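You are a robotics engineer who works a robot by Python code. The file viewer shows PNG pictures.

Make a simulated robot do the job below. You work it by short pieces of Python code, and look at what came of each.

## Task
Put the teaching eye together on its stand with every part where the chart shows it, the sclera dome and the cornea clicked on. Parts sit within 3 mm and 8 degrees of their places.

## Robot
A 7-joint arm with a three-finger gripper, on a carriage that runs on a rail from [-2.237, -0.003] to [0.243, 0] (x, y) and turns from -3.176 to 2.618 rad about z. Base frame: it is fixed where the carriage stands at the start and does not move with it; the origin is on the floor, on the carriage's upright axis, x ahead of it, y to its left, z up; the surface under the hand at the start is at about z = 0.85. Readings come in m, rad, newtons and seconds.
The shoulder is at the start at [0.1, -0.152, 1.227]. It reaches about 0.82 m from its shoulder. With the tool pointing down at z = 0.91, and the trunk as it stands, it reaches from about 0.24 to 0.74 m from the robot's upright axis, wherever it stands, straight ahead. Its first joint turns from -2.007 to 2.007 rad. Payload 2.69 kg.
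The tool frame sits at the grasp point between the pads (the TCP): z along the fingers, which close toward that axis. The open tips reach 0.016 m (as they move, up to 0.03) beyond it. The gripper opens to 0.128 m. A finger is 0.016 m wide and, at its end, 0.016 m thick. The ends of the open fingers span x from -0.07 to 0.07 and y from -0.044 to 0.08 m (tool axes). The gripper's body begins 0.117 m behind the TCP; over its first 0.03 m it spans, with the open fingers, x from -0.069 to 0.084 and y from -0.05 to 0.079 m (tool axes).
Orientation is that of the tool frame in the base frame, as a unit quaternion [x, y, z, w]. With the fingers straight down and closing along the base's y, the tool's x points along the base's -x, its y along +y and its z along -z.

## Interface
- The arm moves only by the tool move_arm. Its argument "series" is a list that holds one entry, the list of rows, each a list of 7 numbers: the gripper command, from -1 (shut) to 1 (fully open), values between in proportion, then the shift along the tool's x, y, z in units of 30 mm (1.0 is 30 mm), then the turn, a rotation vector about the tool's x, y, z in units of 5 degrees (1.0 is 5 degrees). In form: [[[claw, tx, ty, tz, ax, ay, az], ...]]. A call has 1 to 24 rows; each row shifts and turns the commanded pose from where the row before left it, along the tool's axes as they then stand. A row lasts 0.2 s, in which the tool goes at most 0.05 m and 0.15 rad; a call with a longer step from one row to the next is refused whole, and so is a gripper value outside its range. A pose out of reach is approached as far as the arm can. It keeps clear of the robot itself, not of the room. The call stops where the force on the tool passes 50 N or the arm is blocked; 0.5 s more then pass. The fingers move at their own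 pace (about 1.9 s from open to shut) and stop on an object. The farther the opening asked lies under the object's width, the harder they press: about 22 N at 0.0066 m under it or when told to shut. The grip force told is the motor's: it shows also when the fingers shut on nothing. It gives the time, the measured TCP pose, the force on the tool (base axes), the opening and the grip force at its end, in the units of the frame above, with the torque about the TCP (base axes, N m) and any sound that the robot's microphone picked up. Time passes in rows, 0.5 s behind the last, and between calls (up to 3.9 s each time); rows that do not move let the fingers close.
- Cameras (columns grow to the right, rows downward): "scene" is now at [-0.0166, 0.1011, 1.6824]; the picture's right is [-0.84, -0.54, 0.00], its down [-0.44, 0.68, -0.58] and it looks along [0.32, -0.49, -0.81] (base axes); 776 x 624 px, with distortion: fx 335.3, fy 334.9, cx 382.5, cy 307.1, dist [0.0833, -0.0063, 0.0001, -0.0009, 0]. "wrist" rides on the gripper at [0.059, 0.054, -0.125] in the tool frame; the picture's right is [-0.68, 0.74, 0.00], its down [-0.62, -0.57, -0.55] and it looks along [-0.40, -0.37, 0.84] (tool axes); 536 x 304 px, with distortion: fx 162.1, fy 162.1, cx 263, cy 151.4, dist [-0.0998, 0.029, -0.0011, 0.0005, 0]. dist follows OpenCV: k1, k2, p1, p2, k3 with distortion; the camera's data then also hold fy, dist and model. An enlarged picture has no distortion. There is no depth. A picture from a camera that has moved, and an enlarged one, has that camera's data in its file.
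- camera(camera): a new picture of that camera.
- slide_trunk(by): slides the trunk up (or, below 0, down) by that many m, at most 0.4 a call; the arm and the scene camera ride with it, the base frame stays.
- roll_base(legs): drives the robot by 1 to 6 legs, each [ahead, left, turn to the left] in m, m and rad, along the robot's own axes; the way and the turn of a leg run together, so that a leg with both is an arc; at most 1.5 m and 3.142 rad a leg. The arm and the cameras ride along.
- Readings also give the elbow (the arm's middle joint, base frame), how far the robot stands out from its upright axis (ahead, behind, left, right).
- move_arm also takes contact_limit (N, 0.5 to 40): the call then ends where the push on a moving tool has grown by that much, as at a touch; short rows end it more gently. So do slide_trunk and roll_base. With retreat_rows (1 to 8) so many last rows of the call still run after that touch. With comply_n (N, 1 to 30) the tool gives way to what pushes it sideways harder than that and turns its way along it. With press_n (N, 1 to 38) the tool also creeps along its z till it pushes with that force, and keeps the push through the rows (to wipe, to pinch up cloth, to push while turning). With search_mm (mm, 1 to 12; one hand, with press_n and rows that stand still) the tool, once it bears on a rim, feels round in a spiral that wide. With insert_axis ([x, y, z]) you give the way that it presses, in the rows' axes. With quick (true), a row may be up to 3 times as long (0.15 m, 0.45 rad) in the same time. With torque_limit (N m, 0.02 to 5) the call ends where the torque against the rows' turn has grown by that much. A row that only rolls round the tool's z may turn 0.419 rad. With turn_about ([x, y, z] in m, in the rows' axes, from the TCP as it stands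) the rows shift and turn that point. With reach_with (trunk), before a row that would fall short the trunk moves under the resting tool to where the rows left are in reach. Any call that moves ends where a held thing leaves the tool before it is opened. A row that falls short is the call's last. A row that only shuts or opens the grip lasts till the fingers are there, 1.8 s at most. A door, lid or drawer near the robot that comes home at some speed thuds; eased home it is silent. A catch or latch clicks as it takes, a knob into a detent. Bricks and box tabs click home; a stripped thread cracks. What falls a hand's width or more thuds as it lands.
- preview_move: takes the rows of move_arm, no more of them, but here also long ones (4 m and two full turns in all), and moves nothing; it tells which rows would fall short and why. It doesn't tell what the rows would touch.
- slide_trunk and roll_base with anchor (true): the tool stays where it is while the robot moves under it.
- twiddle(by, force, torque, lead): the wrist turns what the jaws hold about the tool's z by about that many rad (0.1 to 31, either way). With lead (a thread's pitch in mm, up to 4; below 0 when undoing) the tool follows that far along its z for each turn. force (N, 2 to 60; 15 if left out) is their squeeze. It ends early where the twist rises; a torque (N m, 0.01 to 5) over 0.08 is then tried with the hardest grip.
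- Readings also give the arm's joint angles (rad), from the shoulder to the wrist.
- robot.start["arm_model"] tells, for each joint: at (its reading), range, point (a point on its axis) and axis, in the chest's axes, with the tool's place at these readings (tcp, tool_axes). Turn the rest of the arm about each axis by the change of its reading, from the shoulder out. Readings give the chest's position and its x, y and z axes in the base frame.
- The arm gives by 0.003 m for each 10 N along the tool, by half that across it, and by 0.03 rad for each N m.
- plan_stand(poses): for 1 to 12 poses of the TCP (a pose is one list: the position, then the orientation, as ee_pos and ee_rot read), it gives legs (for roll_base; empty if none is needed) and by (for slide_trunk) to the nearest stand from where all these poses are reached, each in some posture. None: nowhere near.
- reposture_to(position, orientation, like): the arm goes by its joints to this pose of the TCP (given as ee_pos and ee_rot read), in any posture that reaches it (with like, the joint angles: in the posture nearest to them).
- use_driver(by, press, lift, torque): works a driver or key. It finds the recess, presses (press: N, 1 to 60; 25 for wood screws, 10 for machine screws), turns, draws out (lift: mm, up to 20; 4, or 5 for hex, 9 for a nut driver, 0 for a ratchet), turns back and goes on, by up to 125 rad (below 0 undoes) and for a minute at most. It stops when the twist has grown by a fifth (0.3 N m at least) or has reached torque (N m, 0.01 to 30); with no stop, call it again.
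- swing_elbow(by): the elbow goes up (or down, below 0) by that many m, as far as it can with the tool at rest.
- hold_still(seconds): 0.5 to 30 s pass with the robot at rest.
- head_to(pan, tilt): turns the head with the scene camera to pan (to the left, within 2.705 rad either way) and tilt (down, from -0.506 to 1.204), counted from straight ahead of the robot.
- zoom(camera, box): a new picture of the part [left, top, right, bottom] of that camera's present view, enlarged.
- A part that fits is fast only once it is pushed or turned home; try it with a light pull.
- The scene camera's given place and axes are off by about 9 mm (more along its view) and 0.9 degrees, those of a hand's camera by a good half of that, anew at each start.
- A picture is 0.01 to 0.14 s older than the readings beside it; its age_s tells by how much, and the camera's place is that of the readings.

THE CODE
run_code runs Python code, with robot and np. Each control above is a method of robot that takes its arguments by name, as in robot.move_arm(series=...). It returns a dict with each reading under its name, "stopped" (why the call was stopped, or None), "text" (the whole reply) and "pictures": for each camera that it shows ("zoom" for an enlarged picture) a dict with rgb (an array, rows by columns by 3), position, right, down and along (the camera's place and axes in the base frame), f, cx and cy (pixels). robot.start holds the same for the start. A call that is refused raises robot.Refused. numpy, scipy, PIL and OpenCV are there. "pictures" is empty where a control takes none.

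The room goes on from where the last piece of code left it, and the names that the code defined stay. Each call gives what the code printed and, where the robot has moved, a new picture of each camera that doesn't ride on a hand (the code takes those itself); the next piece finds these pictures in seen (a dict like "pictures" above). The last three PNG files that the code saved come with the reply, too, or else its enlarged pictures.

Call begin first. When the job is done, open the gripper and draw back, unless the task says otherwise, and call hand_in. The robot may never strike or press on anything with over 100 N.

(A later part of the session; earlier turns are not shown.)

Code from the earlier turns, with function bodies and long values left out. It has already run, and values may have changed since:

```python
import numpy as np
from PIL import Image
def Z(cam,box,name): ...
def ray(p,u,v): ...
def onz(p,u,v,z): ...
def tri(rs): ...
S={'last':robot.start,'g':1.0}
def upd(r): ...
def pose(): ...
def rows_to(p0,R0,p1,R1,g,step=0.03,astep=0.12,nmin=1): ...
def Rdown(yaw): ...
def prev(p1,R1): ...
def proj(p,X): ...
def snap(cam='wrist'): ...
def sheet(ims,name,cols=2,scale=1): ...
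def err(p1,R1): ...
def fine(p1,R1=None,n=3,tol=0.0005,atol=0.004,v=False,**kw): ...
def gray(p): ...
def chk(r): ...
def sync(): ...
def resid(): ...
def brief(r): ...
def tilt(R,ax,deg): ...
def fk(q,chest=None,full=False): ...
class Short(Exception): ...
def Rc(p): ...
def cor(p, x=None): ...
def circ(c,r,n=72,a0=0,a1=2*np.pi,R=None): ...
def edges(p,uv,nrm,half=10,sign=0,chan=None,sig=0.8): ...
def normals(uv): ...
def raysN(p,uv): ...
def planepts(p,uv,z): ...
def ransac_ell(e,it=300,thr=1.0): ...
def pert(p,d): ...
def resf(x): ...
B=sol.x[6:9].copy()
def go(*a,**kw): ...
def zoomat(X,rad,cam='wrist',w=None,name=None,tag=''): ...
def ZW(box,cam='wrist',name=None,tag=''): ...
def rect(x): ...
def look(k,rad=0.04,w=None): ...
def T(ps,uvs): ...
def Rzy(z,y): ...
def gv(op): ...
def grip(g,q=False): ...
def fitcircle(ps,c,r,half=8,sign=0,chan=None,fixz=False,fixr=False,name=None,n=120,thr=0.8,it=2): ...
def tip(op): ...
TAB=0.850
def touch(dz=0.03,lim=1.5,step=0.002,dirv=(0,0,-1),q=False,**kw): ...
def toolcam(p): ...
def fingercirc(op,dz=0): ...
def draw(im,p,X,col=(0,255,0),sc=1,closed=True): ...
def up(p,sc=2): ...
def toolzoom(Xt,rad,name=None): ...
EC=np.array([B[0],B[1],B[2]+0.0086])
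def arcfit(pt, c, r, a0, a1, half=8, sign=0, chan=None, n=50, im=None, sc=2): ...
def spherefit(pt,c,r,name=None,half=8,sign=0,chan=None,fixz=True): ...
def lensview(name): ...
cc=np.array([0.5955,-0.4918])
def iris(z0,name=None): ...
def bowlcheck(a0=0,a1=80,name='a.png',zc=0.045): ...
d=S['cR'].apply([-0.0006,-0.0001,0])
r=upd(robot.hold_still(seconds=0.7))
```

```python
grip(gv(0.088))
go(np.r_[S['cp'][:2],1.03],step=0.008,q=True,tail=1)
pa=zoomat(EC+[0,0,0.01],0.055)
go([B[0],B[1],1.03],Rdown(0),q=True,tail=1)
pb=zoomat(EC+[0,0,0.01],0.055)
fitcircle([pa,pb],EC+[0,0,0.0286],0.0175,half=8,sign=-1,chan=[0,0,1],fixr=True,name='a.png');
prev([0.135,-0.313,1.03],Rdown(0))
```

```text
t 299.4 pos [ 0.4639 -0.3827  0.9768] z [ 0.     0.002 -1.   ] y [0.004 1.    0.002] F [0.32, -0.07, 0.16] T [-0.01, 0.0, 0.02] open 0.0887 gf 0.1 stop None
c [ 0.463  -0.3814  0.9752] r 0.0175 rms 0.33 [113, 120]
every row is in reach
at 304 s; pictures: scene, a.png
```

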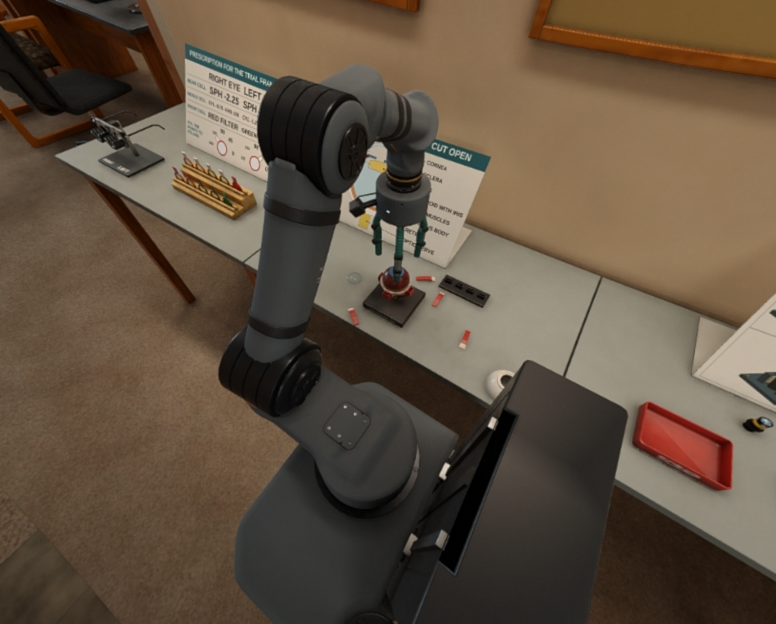

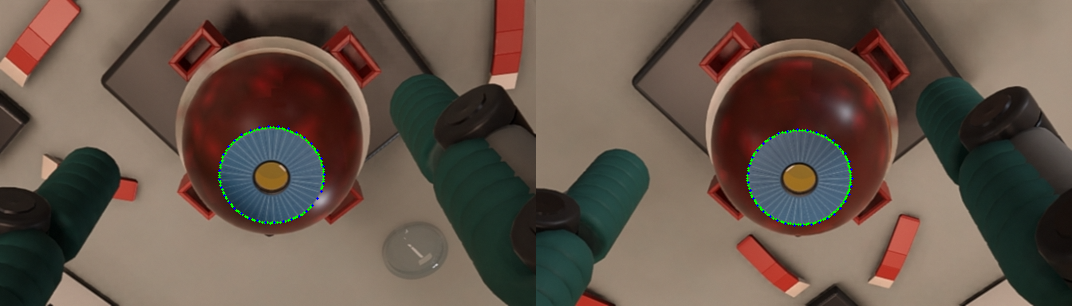

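```python
def relcheck(p,z,r,sign,chan,half=8):
    im=up(p)
    camaz=np.degrees(np.arctan2(p['position'][1]-B[1],p['position'][0]-B[0]))
    xb=arcfit(p,B,0.0379,camaz-75,camaz+75,half=7,sign=-1,chan=[.3,1,1],im=im,n=90)
    xi=arcfit(p,np.r_[B[:2],z],r,0,360,half=half,sign=sign,chan=chan,im=im,n=90)
    print('rel mm',np.round((xi-xb)*1000,2),'cam az',round(camaz));return im
ims=[relcheck(p,EC[2]+0.0286,0.0175,-1,[0,0,1]) for p in (pa,pb)]
go([B[0],B[1],1.03],Rdown(-90),q=True,tail=1)
pc=zoomat(EC+[0,0,0.01],0.055);ims.append(relcheck(pc,EC[2]+0.0286,0.0175,-1,[0,0,1]))
sheet([i[:,250:830] for i in ims],'a.png',cols=3)
s1=zoomat(EC,0.06,'scene',name='b.png')
```

```text
arc centre mm [ 464.05 -382.41] med res 0.04
arc centre mm [ 463.6  -382.03] med res 0.09
rel mm [-0.45  0.38] cam az 135
arc centre mm [ 462.48 -381.98] med res 0.03
arc centre mm [ 462.45 -381.45] med res 0.13
rel mm [-0.03  0.54] cam az 46
arc centre mm [ 463.48 -383.48] med res 0.05
arc centre mm [ 463.25 -383.22] med res 0.04
rel mm [-0.23  0.27] cam az -45
at 307 s; pictures: scene, a.png, b.png
```

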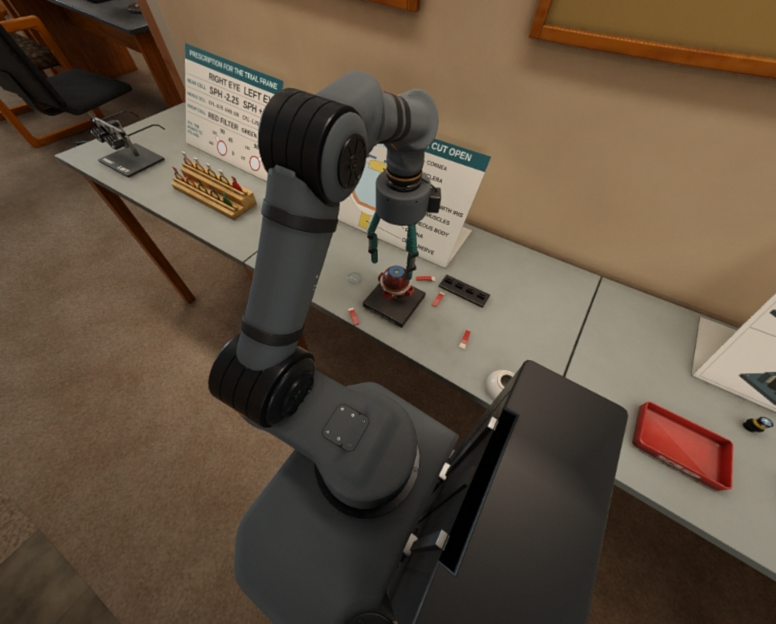

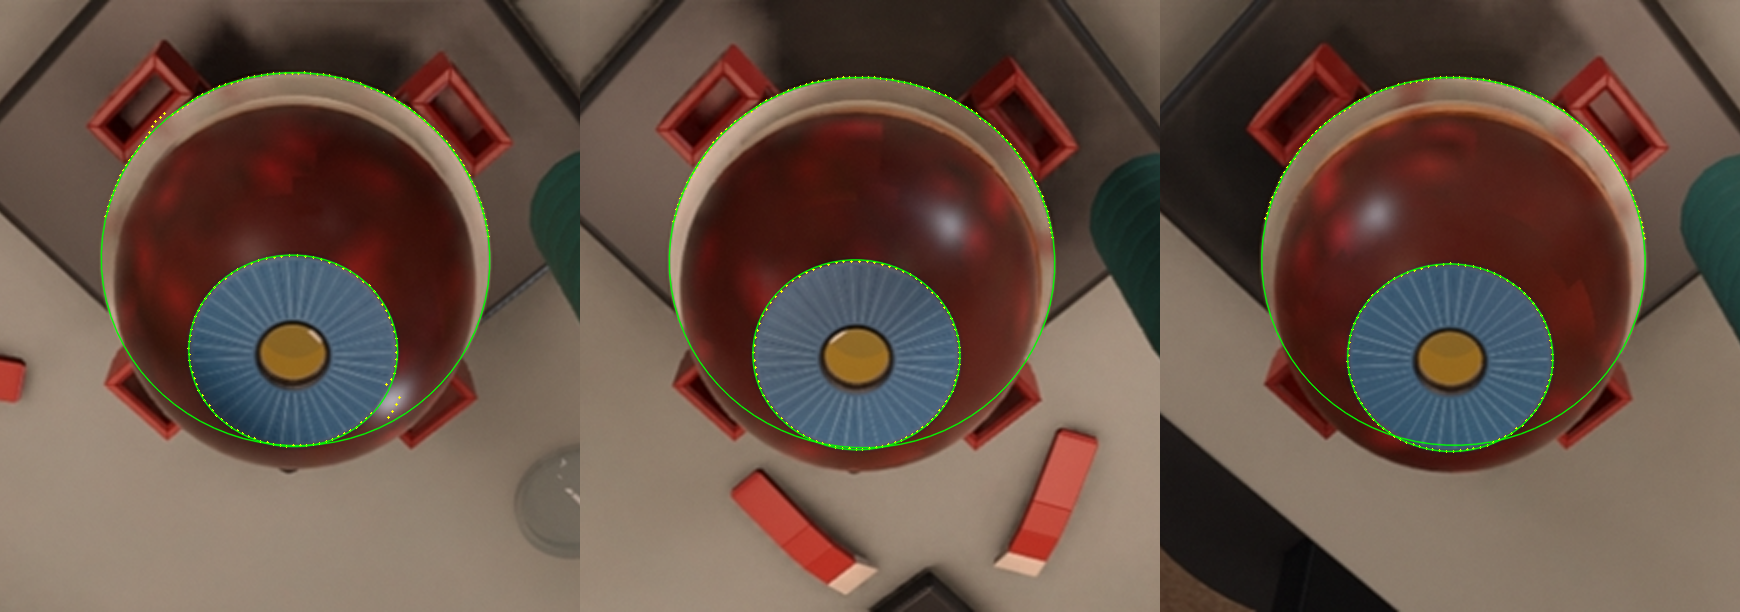

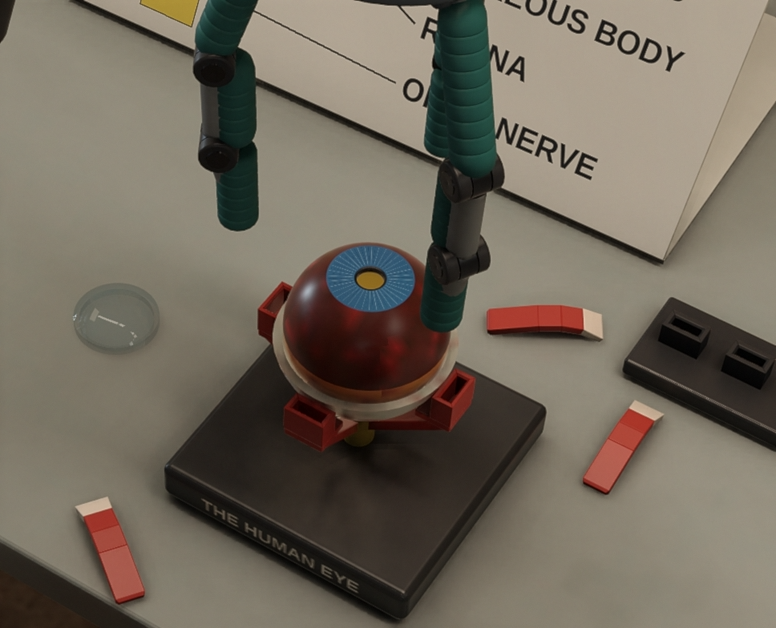

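```python
go([B[0],B[1],1.05],Rdown(-30),q=True)
r=upd(robot.roll_base(legs=[[-0.17,0,0]])); brief(r); print(r['robot x, y, heading']); sync()
go([0.135,-0.33,1.0],Rdown(-30),g=gv(0.095),tail=2)
print(S['last']['joint angles'])
w=snap();pa=zoomat([0.135,-0.313,0.87],0.06,w=w)
go([0.135,-0.33,1.0],Rdown(-120),q=True,tail=2)
pb=zoomat([0.135,-0.313,0.87],0.06)
sheet([w,pa,pb],'a.png',cols=3)
```

```text
t 311.5 pos [ 0.2949 -0.3824  1.0491] z [ 0.003 -0.001 -1.   ] y [ 0.867 -0.498  0.003] F [-0.5, 0.0, 0.1] T [0.0, 0.02, -0.02] open 0.0887 gf 0.0 stop None
[0.05, -0.0001, -0.004]
t 313.2 pos [ 0.1346 -0.3301  0.9985] z [ 0.003 -0.001 -1.   ] y [ 0.867 -0.498  0.003] F [-0.31, 0.12, -0.15] T [0.0, 0.0, -0.01] open 0.0953 gf 0.0 stop None
   resid mm [-0.4 -0.1 -1.5] deg [-0.04 -0.16  0.1 ]
[0.075, 1.895, 0.389, 1.855, -0.279, 1.049, -0.161]
at 317 s; pictures: scene, a.png
```

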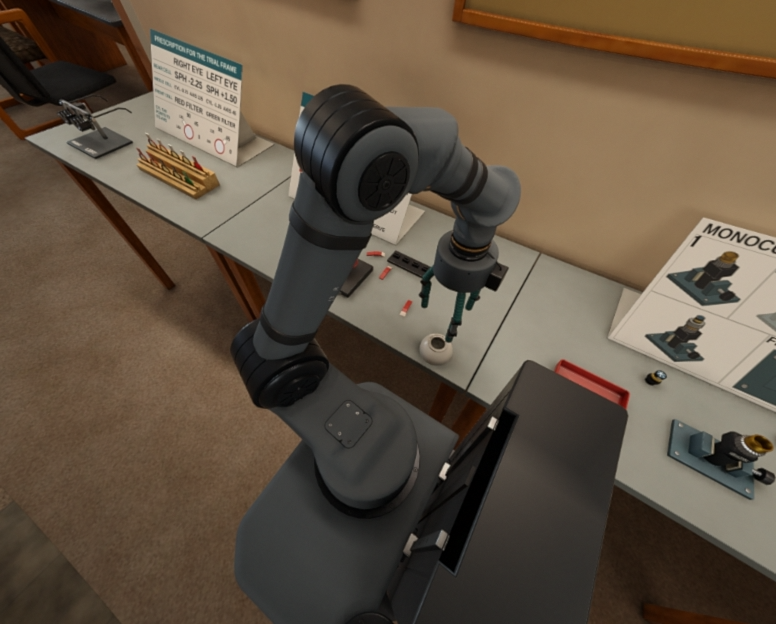

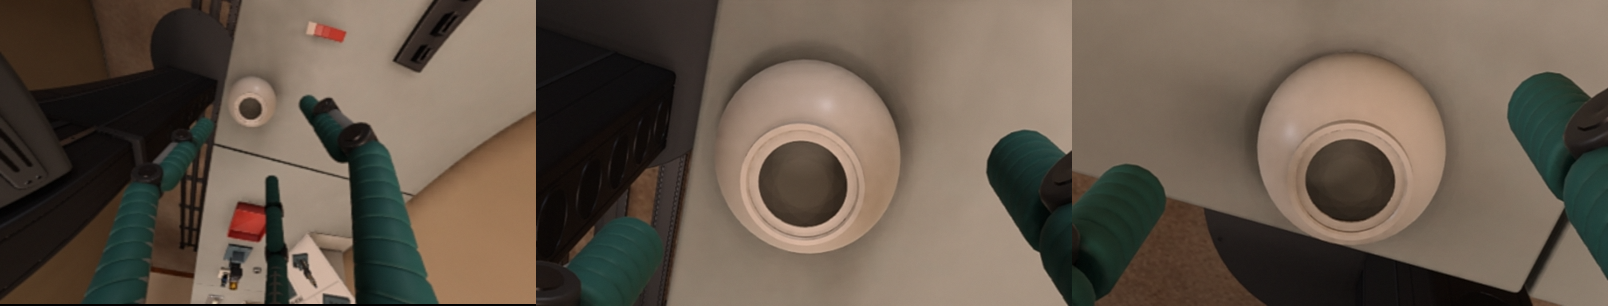

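```python
c0=T([pa,pb],[(803-536,185),(1350-1072,180)])
cd,rd,_=fitcircle([pa,pb],c0,0.017,half=8,sign=1,name='b.png')
go([cd[0],cd[1],0.96],Rdown(-30),q=True)
go([cd[0],cd[1],0.93],Rdown(-30),step=0.01,tail=2)
def domefit(z0,name=None,r=None):
    p,pt=toolzoom([0,0,z0+0.015],0.05)
    c_,_,_=fitcircle([pt],[0,0,z0],rd,half=10,sign=1,fixr=True,name=name);return c_
c_=domefit(0.93-cd[2],'a.png')
```

```text
[ 0.1319 -0.3134  0.8895] [0. 0.]
c [ 0.1319 -0.3131  0.8904] r 0.0168 rms 0.09 [120, 120]
t 320.9 pos [ 0.1316 -0.3125  0.9315] z [ 0.  0. -1.] y [ 0.866 -0.5    0.   ] F [-0.26, -0.12, -0.4] T [0.01, 0.0, 0.04] open 0.0953 gf 0.1 stop None
   resid mm [-0.3  0.6  1.5] deg [0. 0. 0.]
c [0.001  0.0004 0.0415] r 0.0168 rms 0.11 [120]
at 321 s; pictures: scene, b.png, a.png
```

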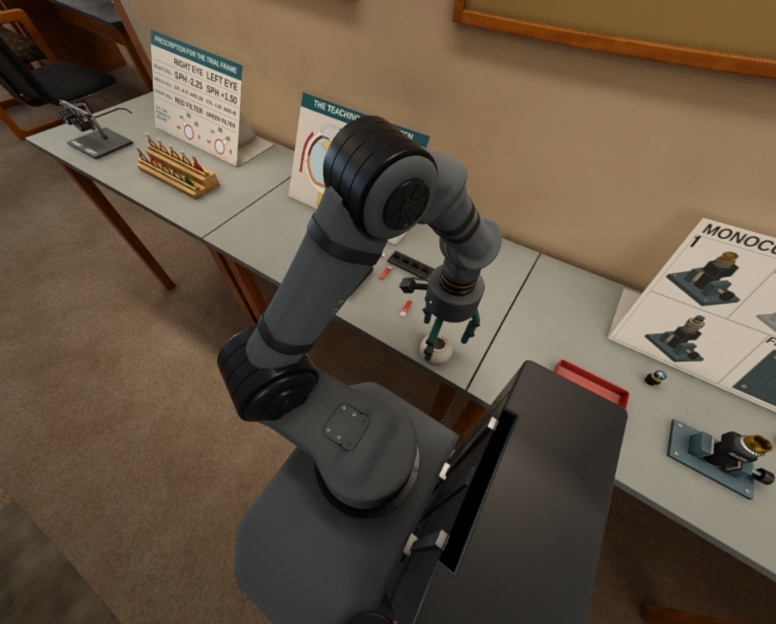

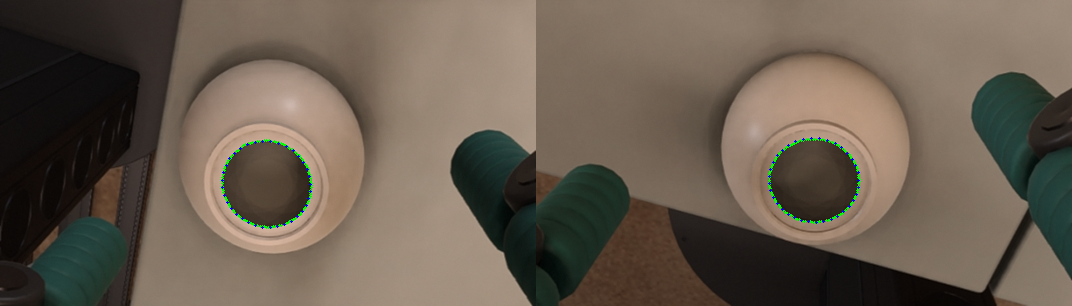

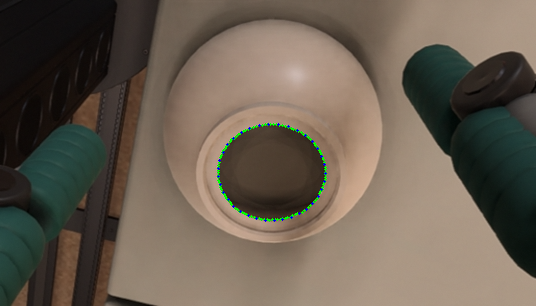

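```python
grip(gv(0.088),q=True)
go([cd[0],cd[1],0.905],step=0.008,q=True)
r=touch(S['cp'][2]-0.8805,2.5,0.004)
grip(gv(0.0725)); r=upd(robot.hold_still(seconds=0.5));brief(r)
c_=domefit(-0.009)
go(S['cp']+[0,0,0.015],step=0.004,tail=2)
c_=domefit(-0.009,'a.png')
```

```text
t 324.7 pos [ 0.1323 -0.3138  0.8805] z [-0.004  0.002 -1.   ] y [ 0.865 -0.502 -0.004] F [0.5, -0.2, 0.1] T [-0.03, 0.01, 0.03] open 0.0885 gf 0.0 stop None
   resid mm [ 0.5 -0.7  0. ] deg [ 0.11  0.16 -0.12]
t 325.6 pos [ 0.1323 -0.3139  0.8806] z [-0.004  0.002 -1.   ] y [ 0.865 -0.502 -0.004] F [0.04, -0.11, 0.3] T [0.01, 0.0, 0.01] open 0.0769 gf 13.0 stop None
t 326.1 pos [ 0.1323 -0.3138  0.8806] z [-0.004  0.002 -1.   ] y [ 0.865 -0.502 -0.004] F [-0.17, -0.14, 0.07] T [0.02, -0.01, 0.02] open 0.0769 gf 13.1 stop None
c [ 0.0003 -0.0007 -0.0062] r 0.0168 rms 0.2 [118]
t 327.4 pos [ 0.1319 -0.3139  0.895 ] z [-0.004  0.002 -1.   ] y [ 0.865 -0.502 -0.004] F [0.49, -0.29, -0.1] T [-0.03, -0.01, 0.01] open 0.0769 gf 12.7 stop None
   resid mm [ 0.1 -0.8 -0.5] deg [ 0.11  0.16 -0.12]
c [ 0.0003 -0.0008 -0.006 ] r 0.0168 rms 0.18 [111]
at 327 s; pictures: scene, a.png
```

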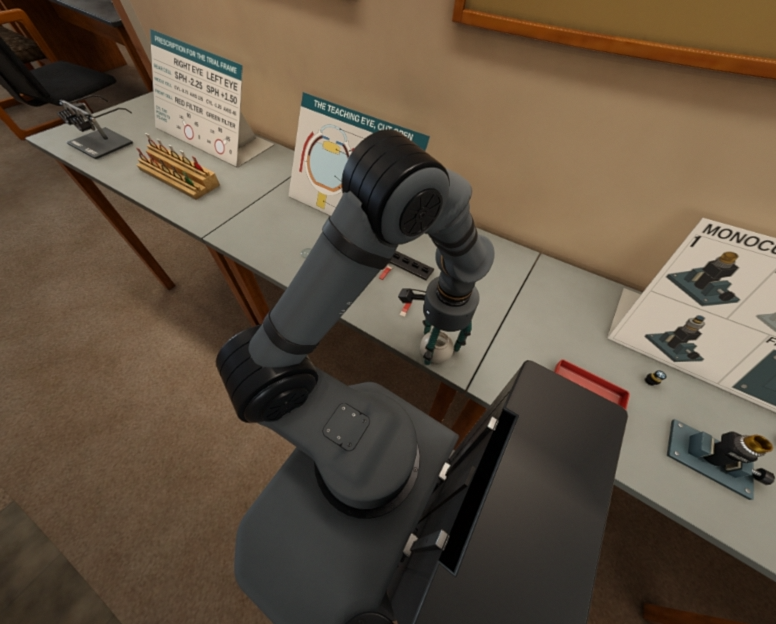

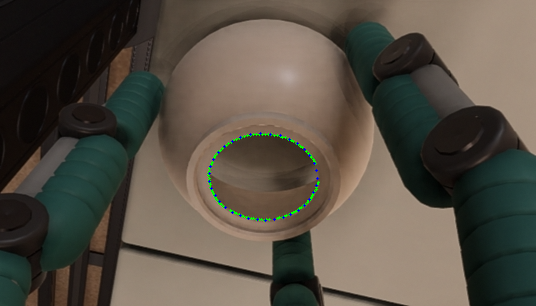

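```python
go([cd[0],-0.33,1.04],step=0.012,q=True)
r=upd(robot.roll_base(legs=[[0.17,0,0]])); brief(r); print(r['robot x, y, heading']); sync()
go([B[0],B[1],1.04],Rdown(0),step=0.015,q=True,tail=1)
go([B[0],B[1],1.012],Rdown(0),step=0.005,tail=2)
x=bowlcheck(10,80,zc=0.045)
p,pt=toolzoom([0,0,0.015],0.05);sd=spherefit(pt,[0,0,0.022],0.03885,'b.png',half=8,fixz=False)
```

```text
t 332.3 pos [ 0.3018 -0.3295  1.0391] z [-0.003  0.005 -1.   ] y [ 0.866 -0.5   -0.005] F [0.6, 0.5, -0.8] T [0.0, 0.04, -0.01] open 0.0769 gf 12.5 stop None
[0.2214, -0.0005, 0.001]
t 336.8 pos [ 0.4632 -0.3847  1.012 ] z [ 0.003 -0.    -1.   ] y [ 1.    -0.003  0.003] F [0.24, -0.15, -0.41] T [0.03, -0.01, -0.04] open 0.0769 gf 12.8 stop None
   resid mm [-0.4 -1.5  0. ] deg [ 0.   -0.16 -0.16]
arc centre mm [1.63 0.03] med res 0.03
sphere [ 0.0004 -0.0001  0.0245] 63 0.042681192407540564
at 337 s; pictures: scene, a.png, b.png
```

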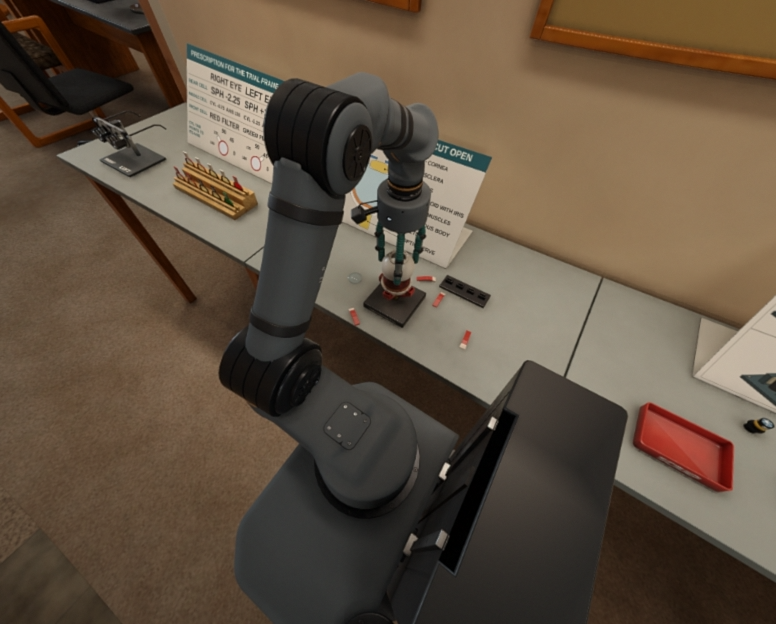

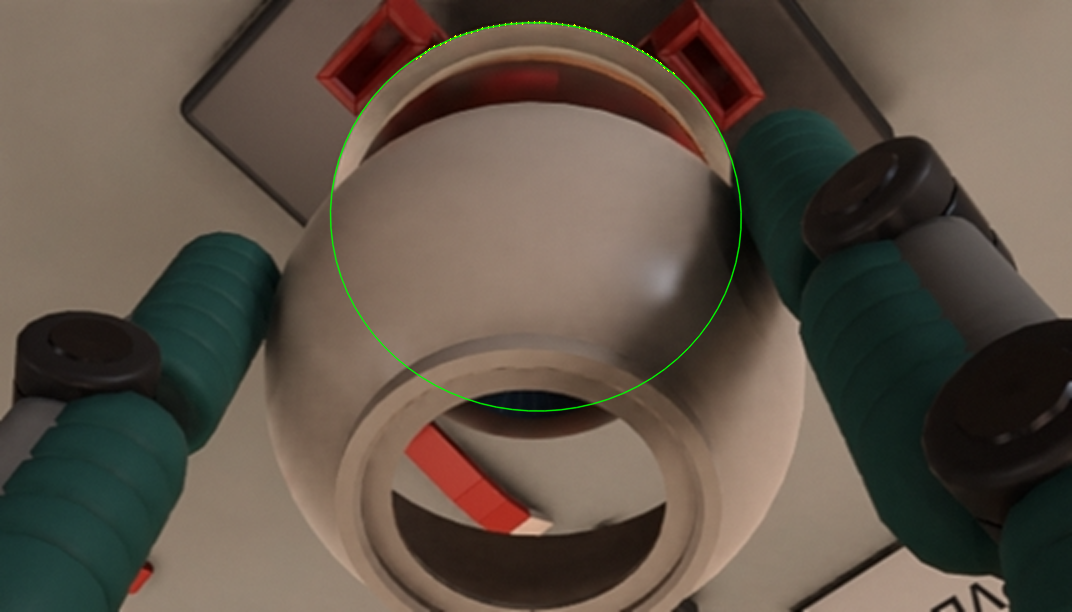

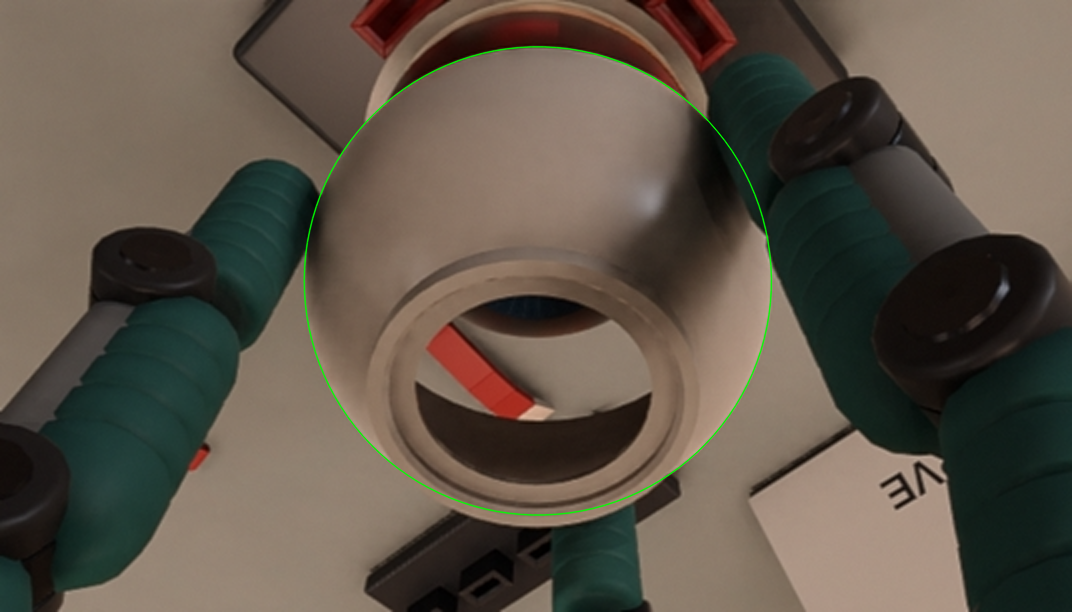

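```python
d=S['cR'].apply([0.0008,0.0,0])
go(np.r_[S['cp'][:2]+d[:2],1.0],step=0.004,q=True)
r=touch(0.012,2.0,0.002)
x=bowlcheck(15,70,zc=0.035)
s1=zoomat(EC,0.06,'scene',name='b.png')
```

```text
t 339.7 pos [ 0.4628 -0.3835  0.9882] z [ 0.003 -0.    -1.   ] y [ 1.    -0.003  0.003] F [-0.3, -0.5, 0.2] T [0.01, -0.02, 0.0] open 0.0769 gf 12.2 stop None
   resid mm [-0.9 -0.7 -0.1] deg [ 0.   -0.09 -0.09]
arc centre mm [0.01 0.69] med res 0.03
at 340 s; pictures: scene, a.png, b.png
```

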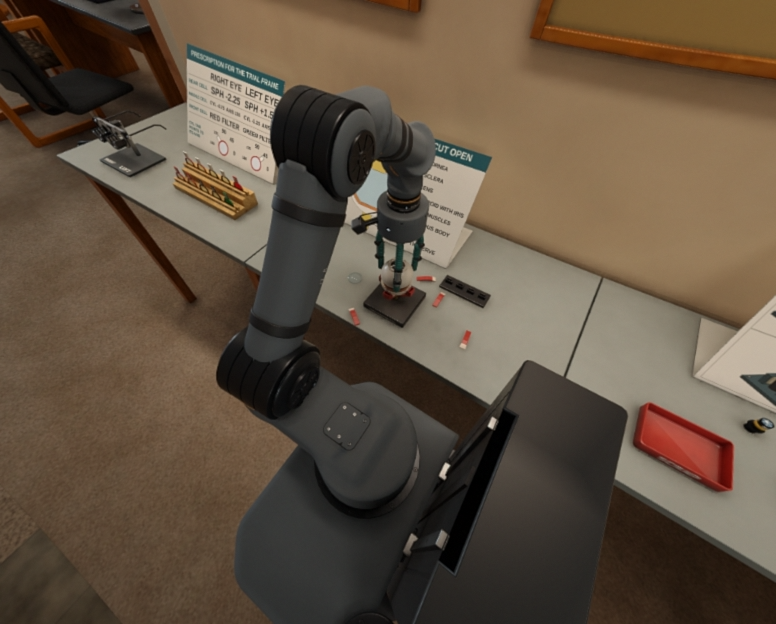

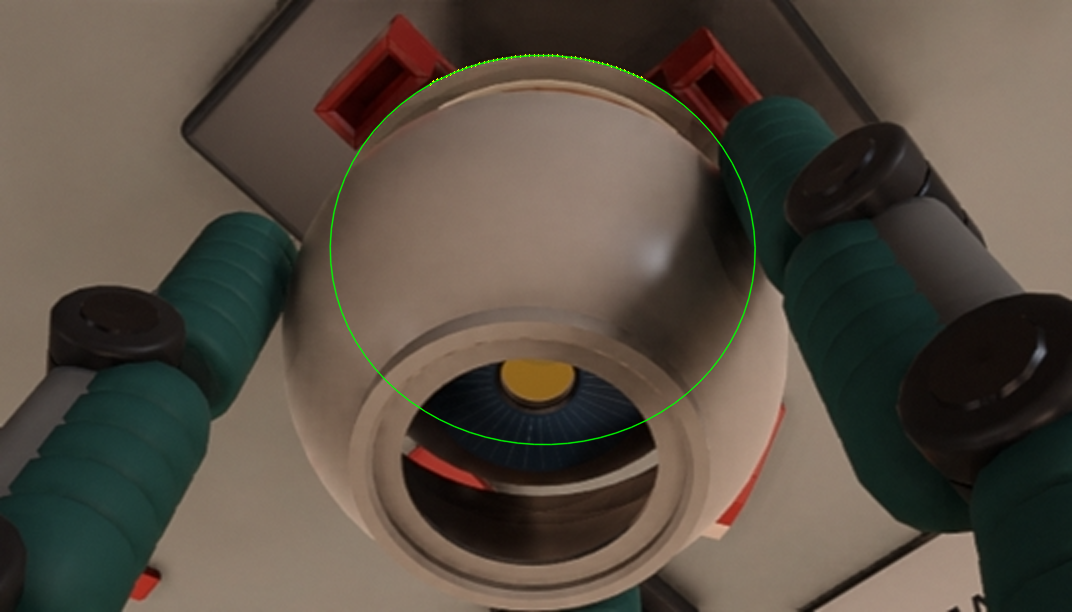

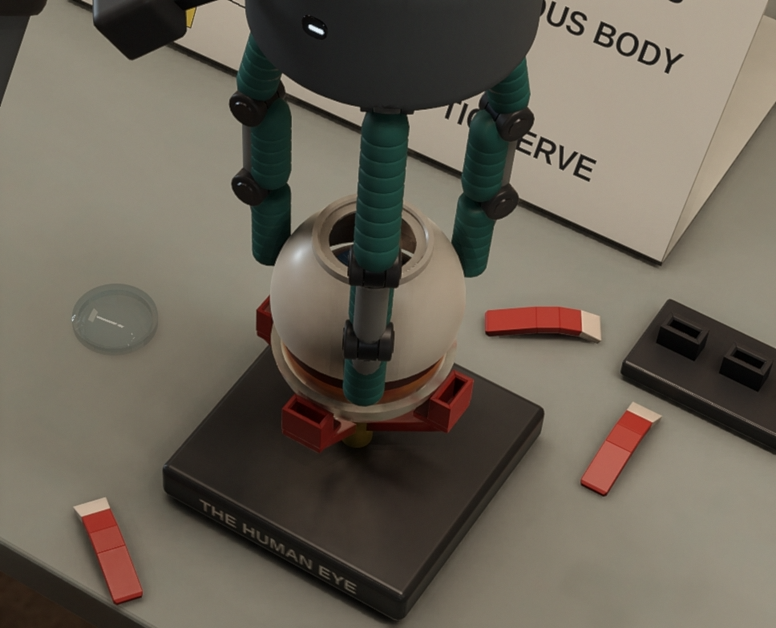

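```python
d=S['cR'].apply([-0.0002,0.0005,0])
go(np.r_[S['cp'][:2]+d[:2],0.986],step=0.002,q=True)
r=touch(0.019,2.5,0.001)
r=upd(robot.hold_still(seconds=0.7));brief(r)
p,pt=toolzoom([0,0,0.015],0.05);sd=spherefit(pt,[0,0,0.024],0.03885,'a.png',half=8,fixz=False)
s1=zoomat(EC,0.06,'scene',name='b.png')
```

```text
t 344.7 pos [ 0.4649 -0.3828  0.9691] z [ 0.  0. -1.] y [ 1.    -0.003  0.   ] F [-0.1, -0.8, 2.0] T [0.07, 0.15, -0.06] open 0.0769 gf 12.1 stop None
   | heard: snap
   resid mm [0.6 0.2 2. ] deg [ 0.    0.09 -0.07]
t 345.4 pos [ 0.4637 -0.3844  0.9681] z [-0.003  0.    -1.   ] y [ 1.    -0.001 -0.003] F [-1.61, 0.15, 0.87] T [0.04, 0.22, 0.03] open 0.0769 gf 12.7 stop None
sphere [ 0.0005 -0.      0.0244] 68 0.0454304322295776
at 345 s; pictures: scene, a.png, b.png
```

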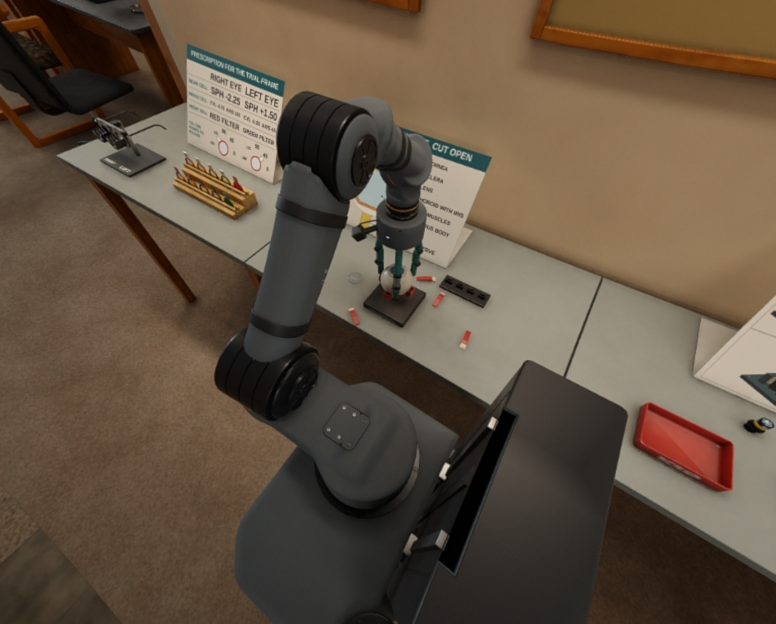

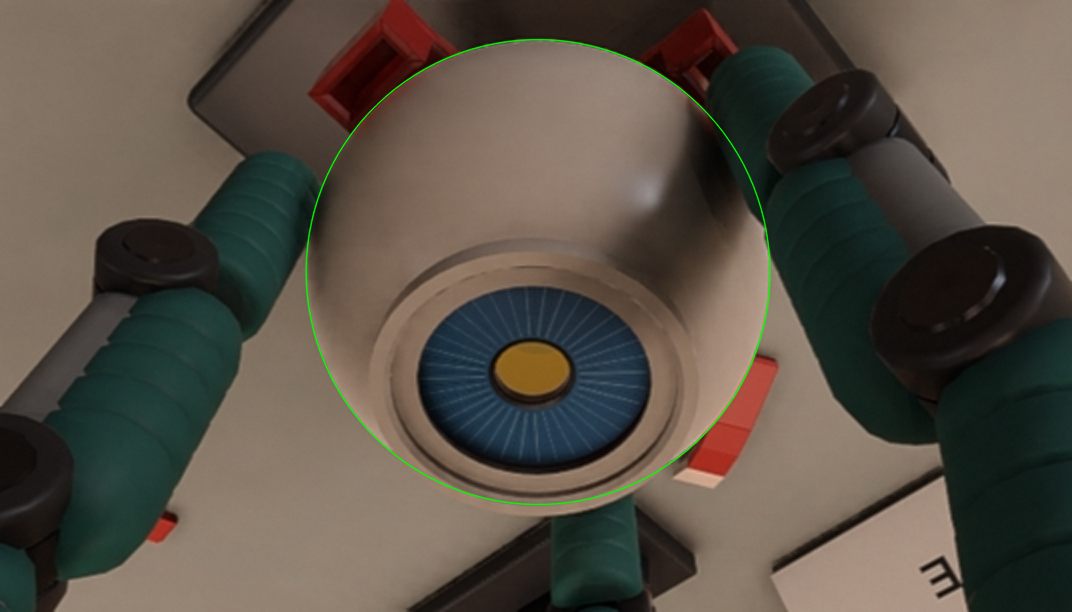

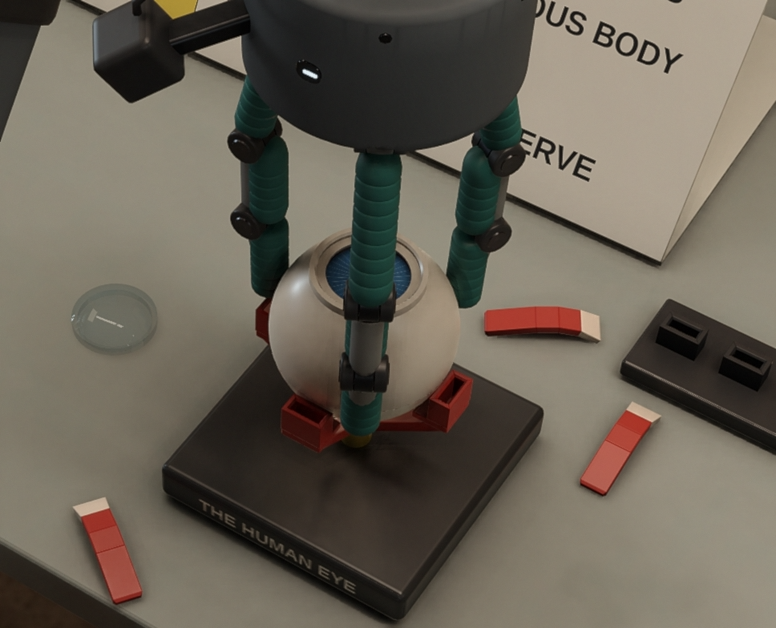

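```python
r=touch(0.004,6.0,0.0005)
r=upd(robot.hold_still(seconds=0.5));brief(r)
z0=S['cp'][2]
r=touch(0.005,2.5,0.0005,dirv=(0,0,1))
r=upd(robot.hold_still(seconds=0.7));brief(r)
p,pt=toolzoom([0,0,0.015],0.05);sd=spherefit(pt,[0,0,0.024],0.03885,'a.png',half=8,fixz=False)
s1=zoomat(EC,0.06,'scene',name='b.png')
```

```text
t 347.7 pos [ 0.4636 -0.3843  0.968 ] z [-0.001 -0.004 -1.   ] y [ 1.    -0.003 -0.001] F [-0.2, 0.9, 0.1] T [-0.06, 0.02, -0.01] open 0.0769 gf 12.5 stop stopped in row 9: the force on the tool changed by as much as was asked; the commanded pose now lies on the row's line, as far along as the tool got
   | stopped in row 9: the force on the tool changed by as much as was asked; the commanded pose now lies on the row's line, as far along as the tool got
   resid mm [-0.7 -1.3  4.9] deg [-0.24  0.17 -0.07]
   (synced)
t 348.2 pos [ 0.4636 -0.3843  0.968 ] z [-0.001 -0.004 -1.   ] y [ 1.    -0.003 -0.001] F [-0.63, -0.13, 0.23] T [-0.02, 0.01, -0.02] open 0.0769 gf 11.9 stop None
t 349.4 pos [ 0.4636 -0.3843  0.968 ] z [-0.001 -0.004 -1.   ] y [ 1.    -0.003 -0.001] F [0.6, 0.5, -0.4] T [0.0, 0.01, -0.04] open 0.0769 gf 12.3 stop stopped in row 4: the force on the tool changed by as much as was asked; the commanded pose now lies on the row's line, as far along as the tool got
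   | stopped in row 4: the force on the tool changed by as much as was asked; the commanded pose now lies on the row's line, as far along as the tool got
   resid mm [-0.7 -1.3 -5. ] deg [-0.24  0.17 -0.07]
   (synced)
t 350.1 pos [ 0.4636 -0.3843  0.968 ] z [-0.001 -0.004 -1.   ] y [ 1.    -0.003 -0.001] F [0.25, 0.03, -0.07] T [-0.06, -0.03, -0.03] open 0.0769 gf 12.4 stop None
sphere [ 0.0005 -0.0001  0.0243] 67 0.036850214951447
at 350 s; pictures: scene, a.png, b.png
```

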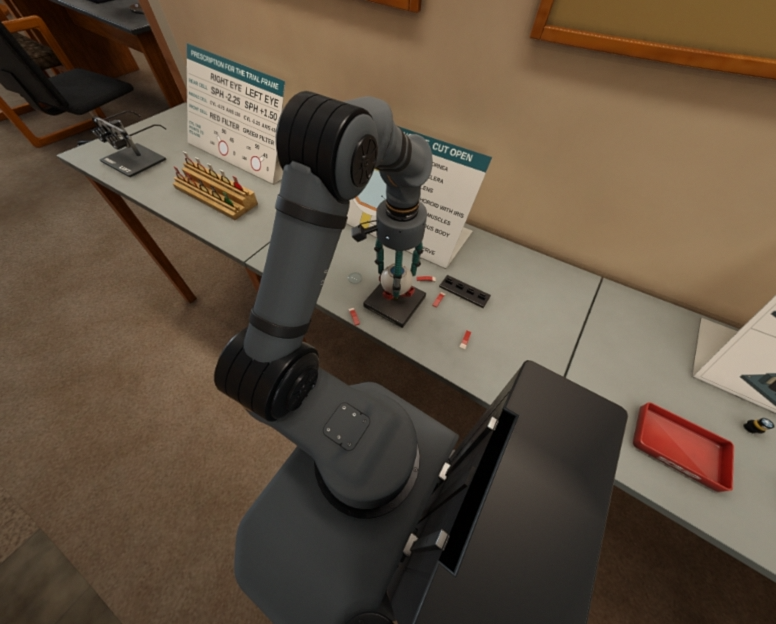

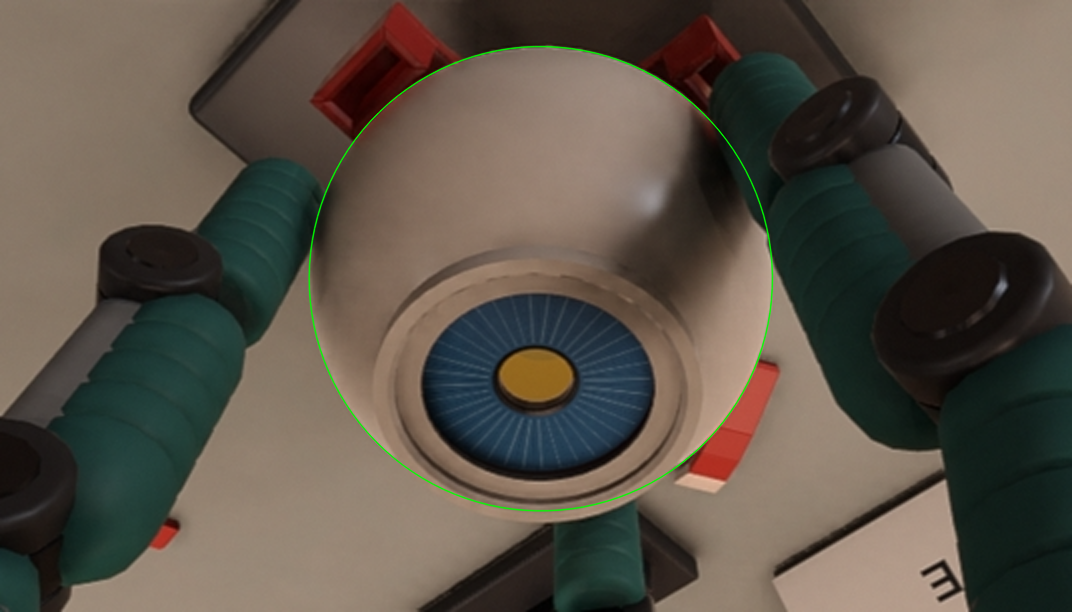

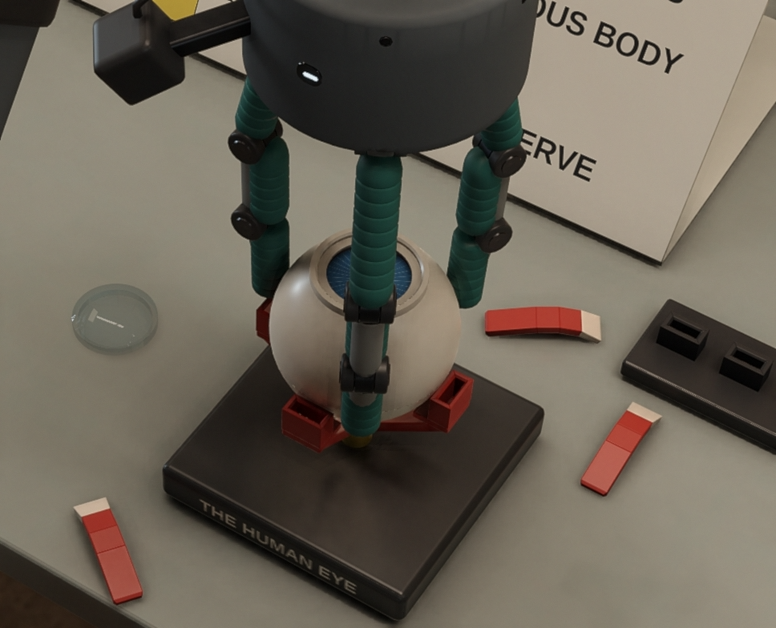

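```python
grip(gv(0.095))
go([B[0],B[1],1.03],Rdown(0),step=0.008,q=True,tail=1)
pa=zoomat(EC+[0,0,0.02],0.055)
ck=np.array([0.6001,-0.3905])
go([ck[0],ck[1],1.03],Rdown(0),g=gv(0.054),q=True)
go([ck[0],ck[1],0.905],Rdown(0),step=0.015,tail=2)
p,pt=toolzoom([0,0,0.05],0.03);im=up(p)
zt=S['last']['ee_pos'][2]-TAB
draw(im,pt,circ([0,0,zt],0.0198),sc=2);draw(im,pt,circ([0,0,zt-0.0046],0.0198),sc=2)
sheet([up(p),im],'a.png',cols=1); s1=zoomat([0.53,-0.385,0.9],0.06,'scene',name='b.png')
```

```text
t 350.8 pos [ 0.4637 -0.3844  0.968 ] z [-0.001 -0.004 -1.   ] y [ 1.    -0.003 -0.001] F [-0.08, -0.16, 0.17] T [-0.04, -0.01, 0.01] open 0.0956 gf 0.1 stop None
t 356.8 pos [ 0.6001 -0.3906  0.9053] z [-0.003 -0.003 -1.   ] y [ 1.    -0.003 -0.003] F [0.36, -0.04, -0.32] T [-0.01, 0.0, 0.0] open 0.054 gf 0.1 stop None
   resid mm [ 0.  -0.1  0.3] deg [-0.16  0.16 -0.16]
at 357 s; pictures: scene, a.png, b.png
```

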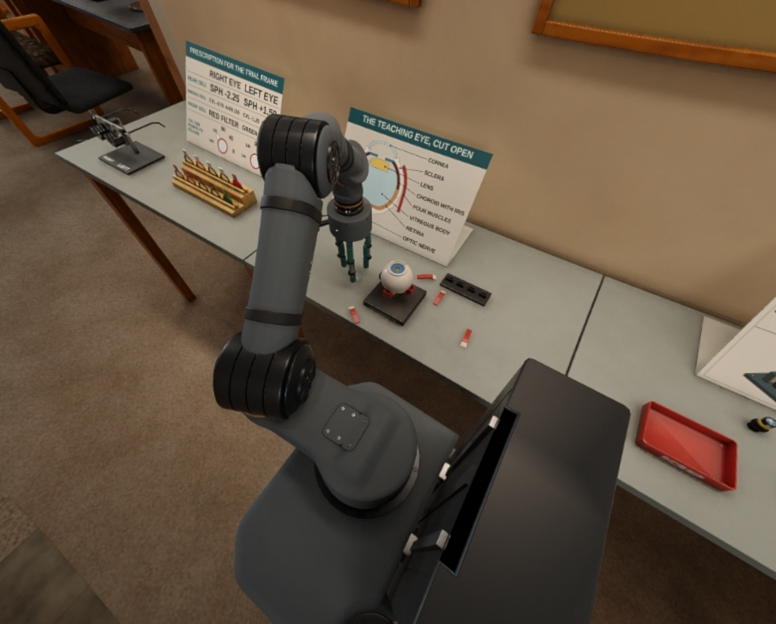

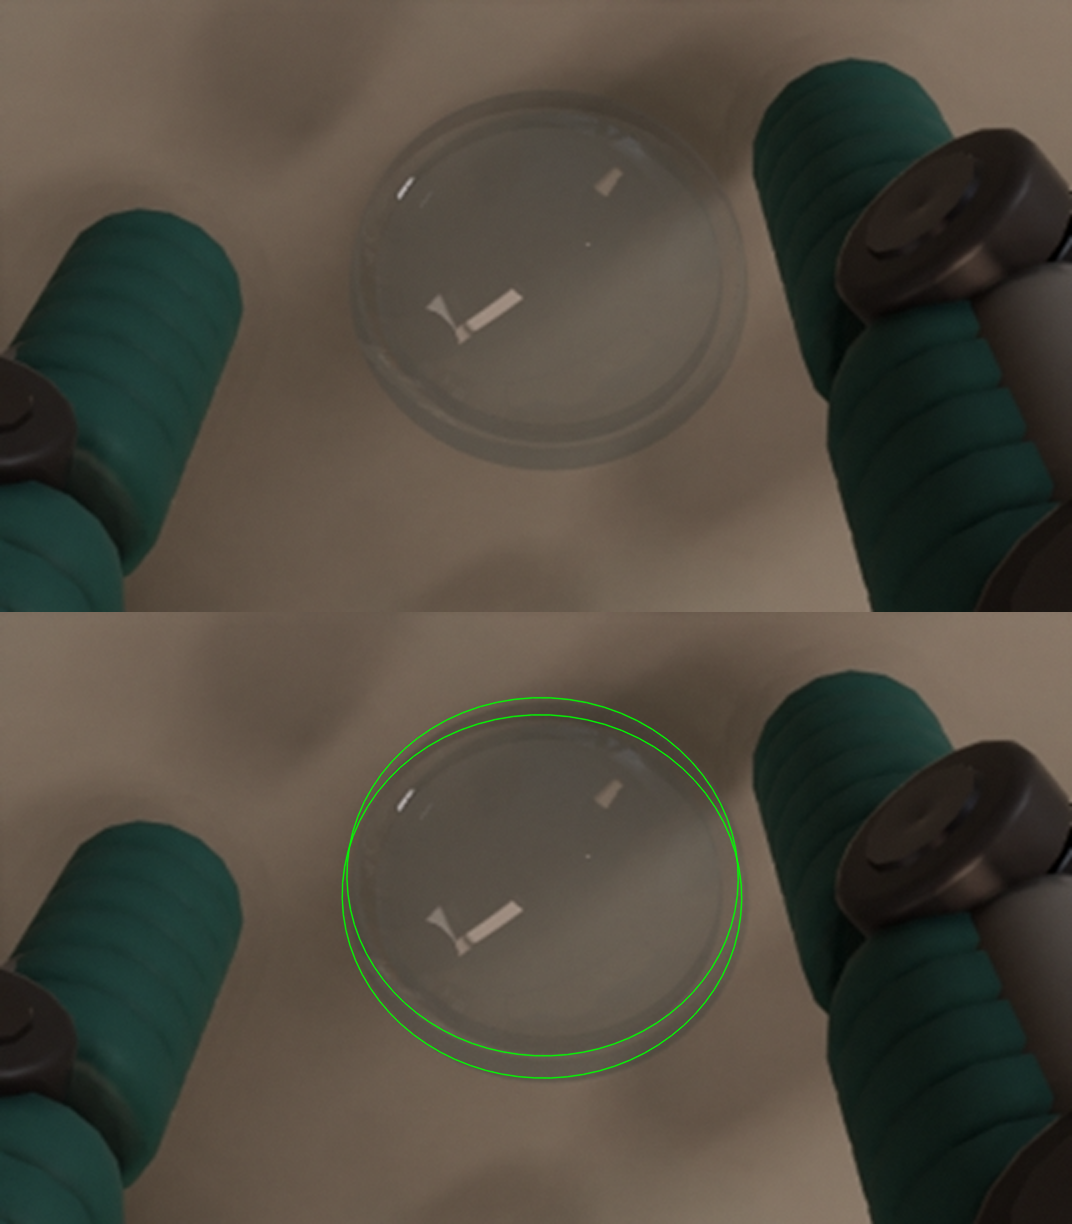

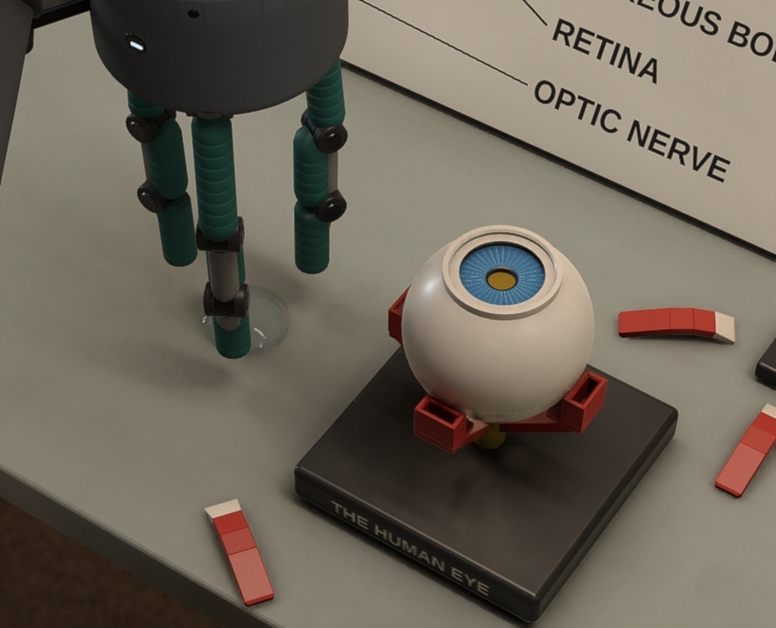

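```python
grip(gv(0.048),q=True)
d=S['cR'].apply([-0.0005,0.0002,0])
go(np.r_[S['cp'][:2]+d[:2],0.895],step=0.005,q=True)
r=touch(S['cp'][2]-0.881,2.5,0.002)
grip(gv(0.036)); r=upd(robot.hold_still(seconds=0.5));brief(r)
def corview(zt):
    p,pt=toolzoom([0,0,0.03],0.028);im=up(p)
    draw(im,pt,circ([0,0,zt],0.0198),sc=2);draw(im,pt,circ([0,0,zt-0.0046],0.0198),sc=2)
    return np.vstack([up(p),im])
i1=corview(0.032);Image.fromarray(i1).save('a.png')
```

```text
t 360.5 pos [ 0.5995 -0.3904  0.8813] z [-0.003 -0.003 -1.   ] y [ 1.    -0.004 -0.003] F [0.1, -0.6, 0.1] T [-0.02, 0.0, 0.01] open 0.0479 gf 0.0 stop None
   resid mm [-0.9  0.4  0.3] deg [-0.09  0.09 -0.17]
t 361.3 pos [ 0.5995 -0.3904  0.8814] z [-0.003 -0.003 -1.   ] y [ 1.    -0.004 -0.003] F [0.04, 0.05, -0.42] T [0.01, -0.02, 0.02] open 0.0396 gf 8.1 stop None
t 361.8 pos [ 0.5995 -0.3904  0.8814] z [-0.003 -0.003 -1.   ] y [ 1.    -0.004 -0.003] F [-0.02, 0.32, 0.22] T [0.0, 0.04, -0.03] open 0.0396 gf 8.1 stop None
at 362 s; pictures: scene, a.png
```

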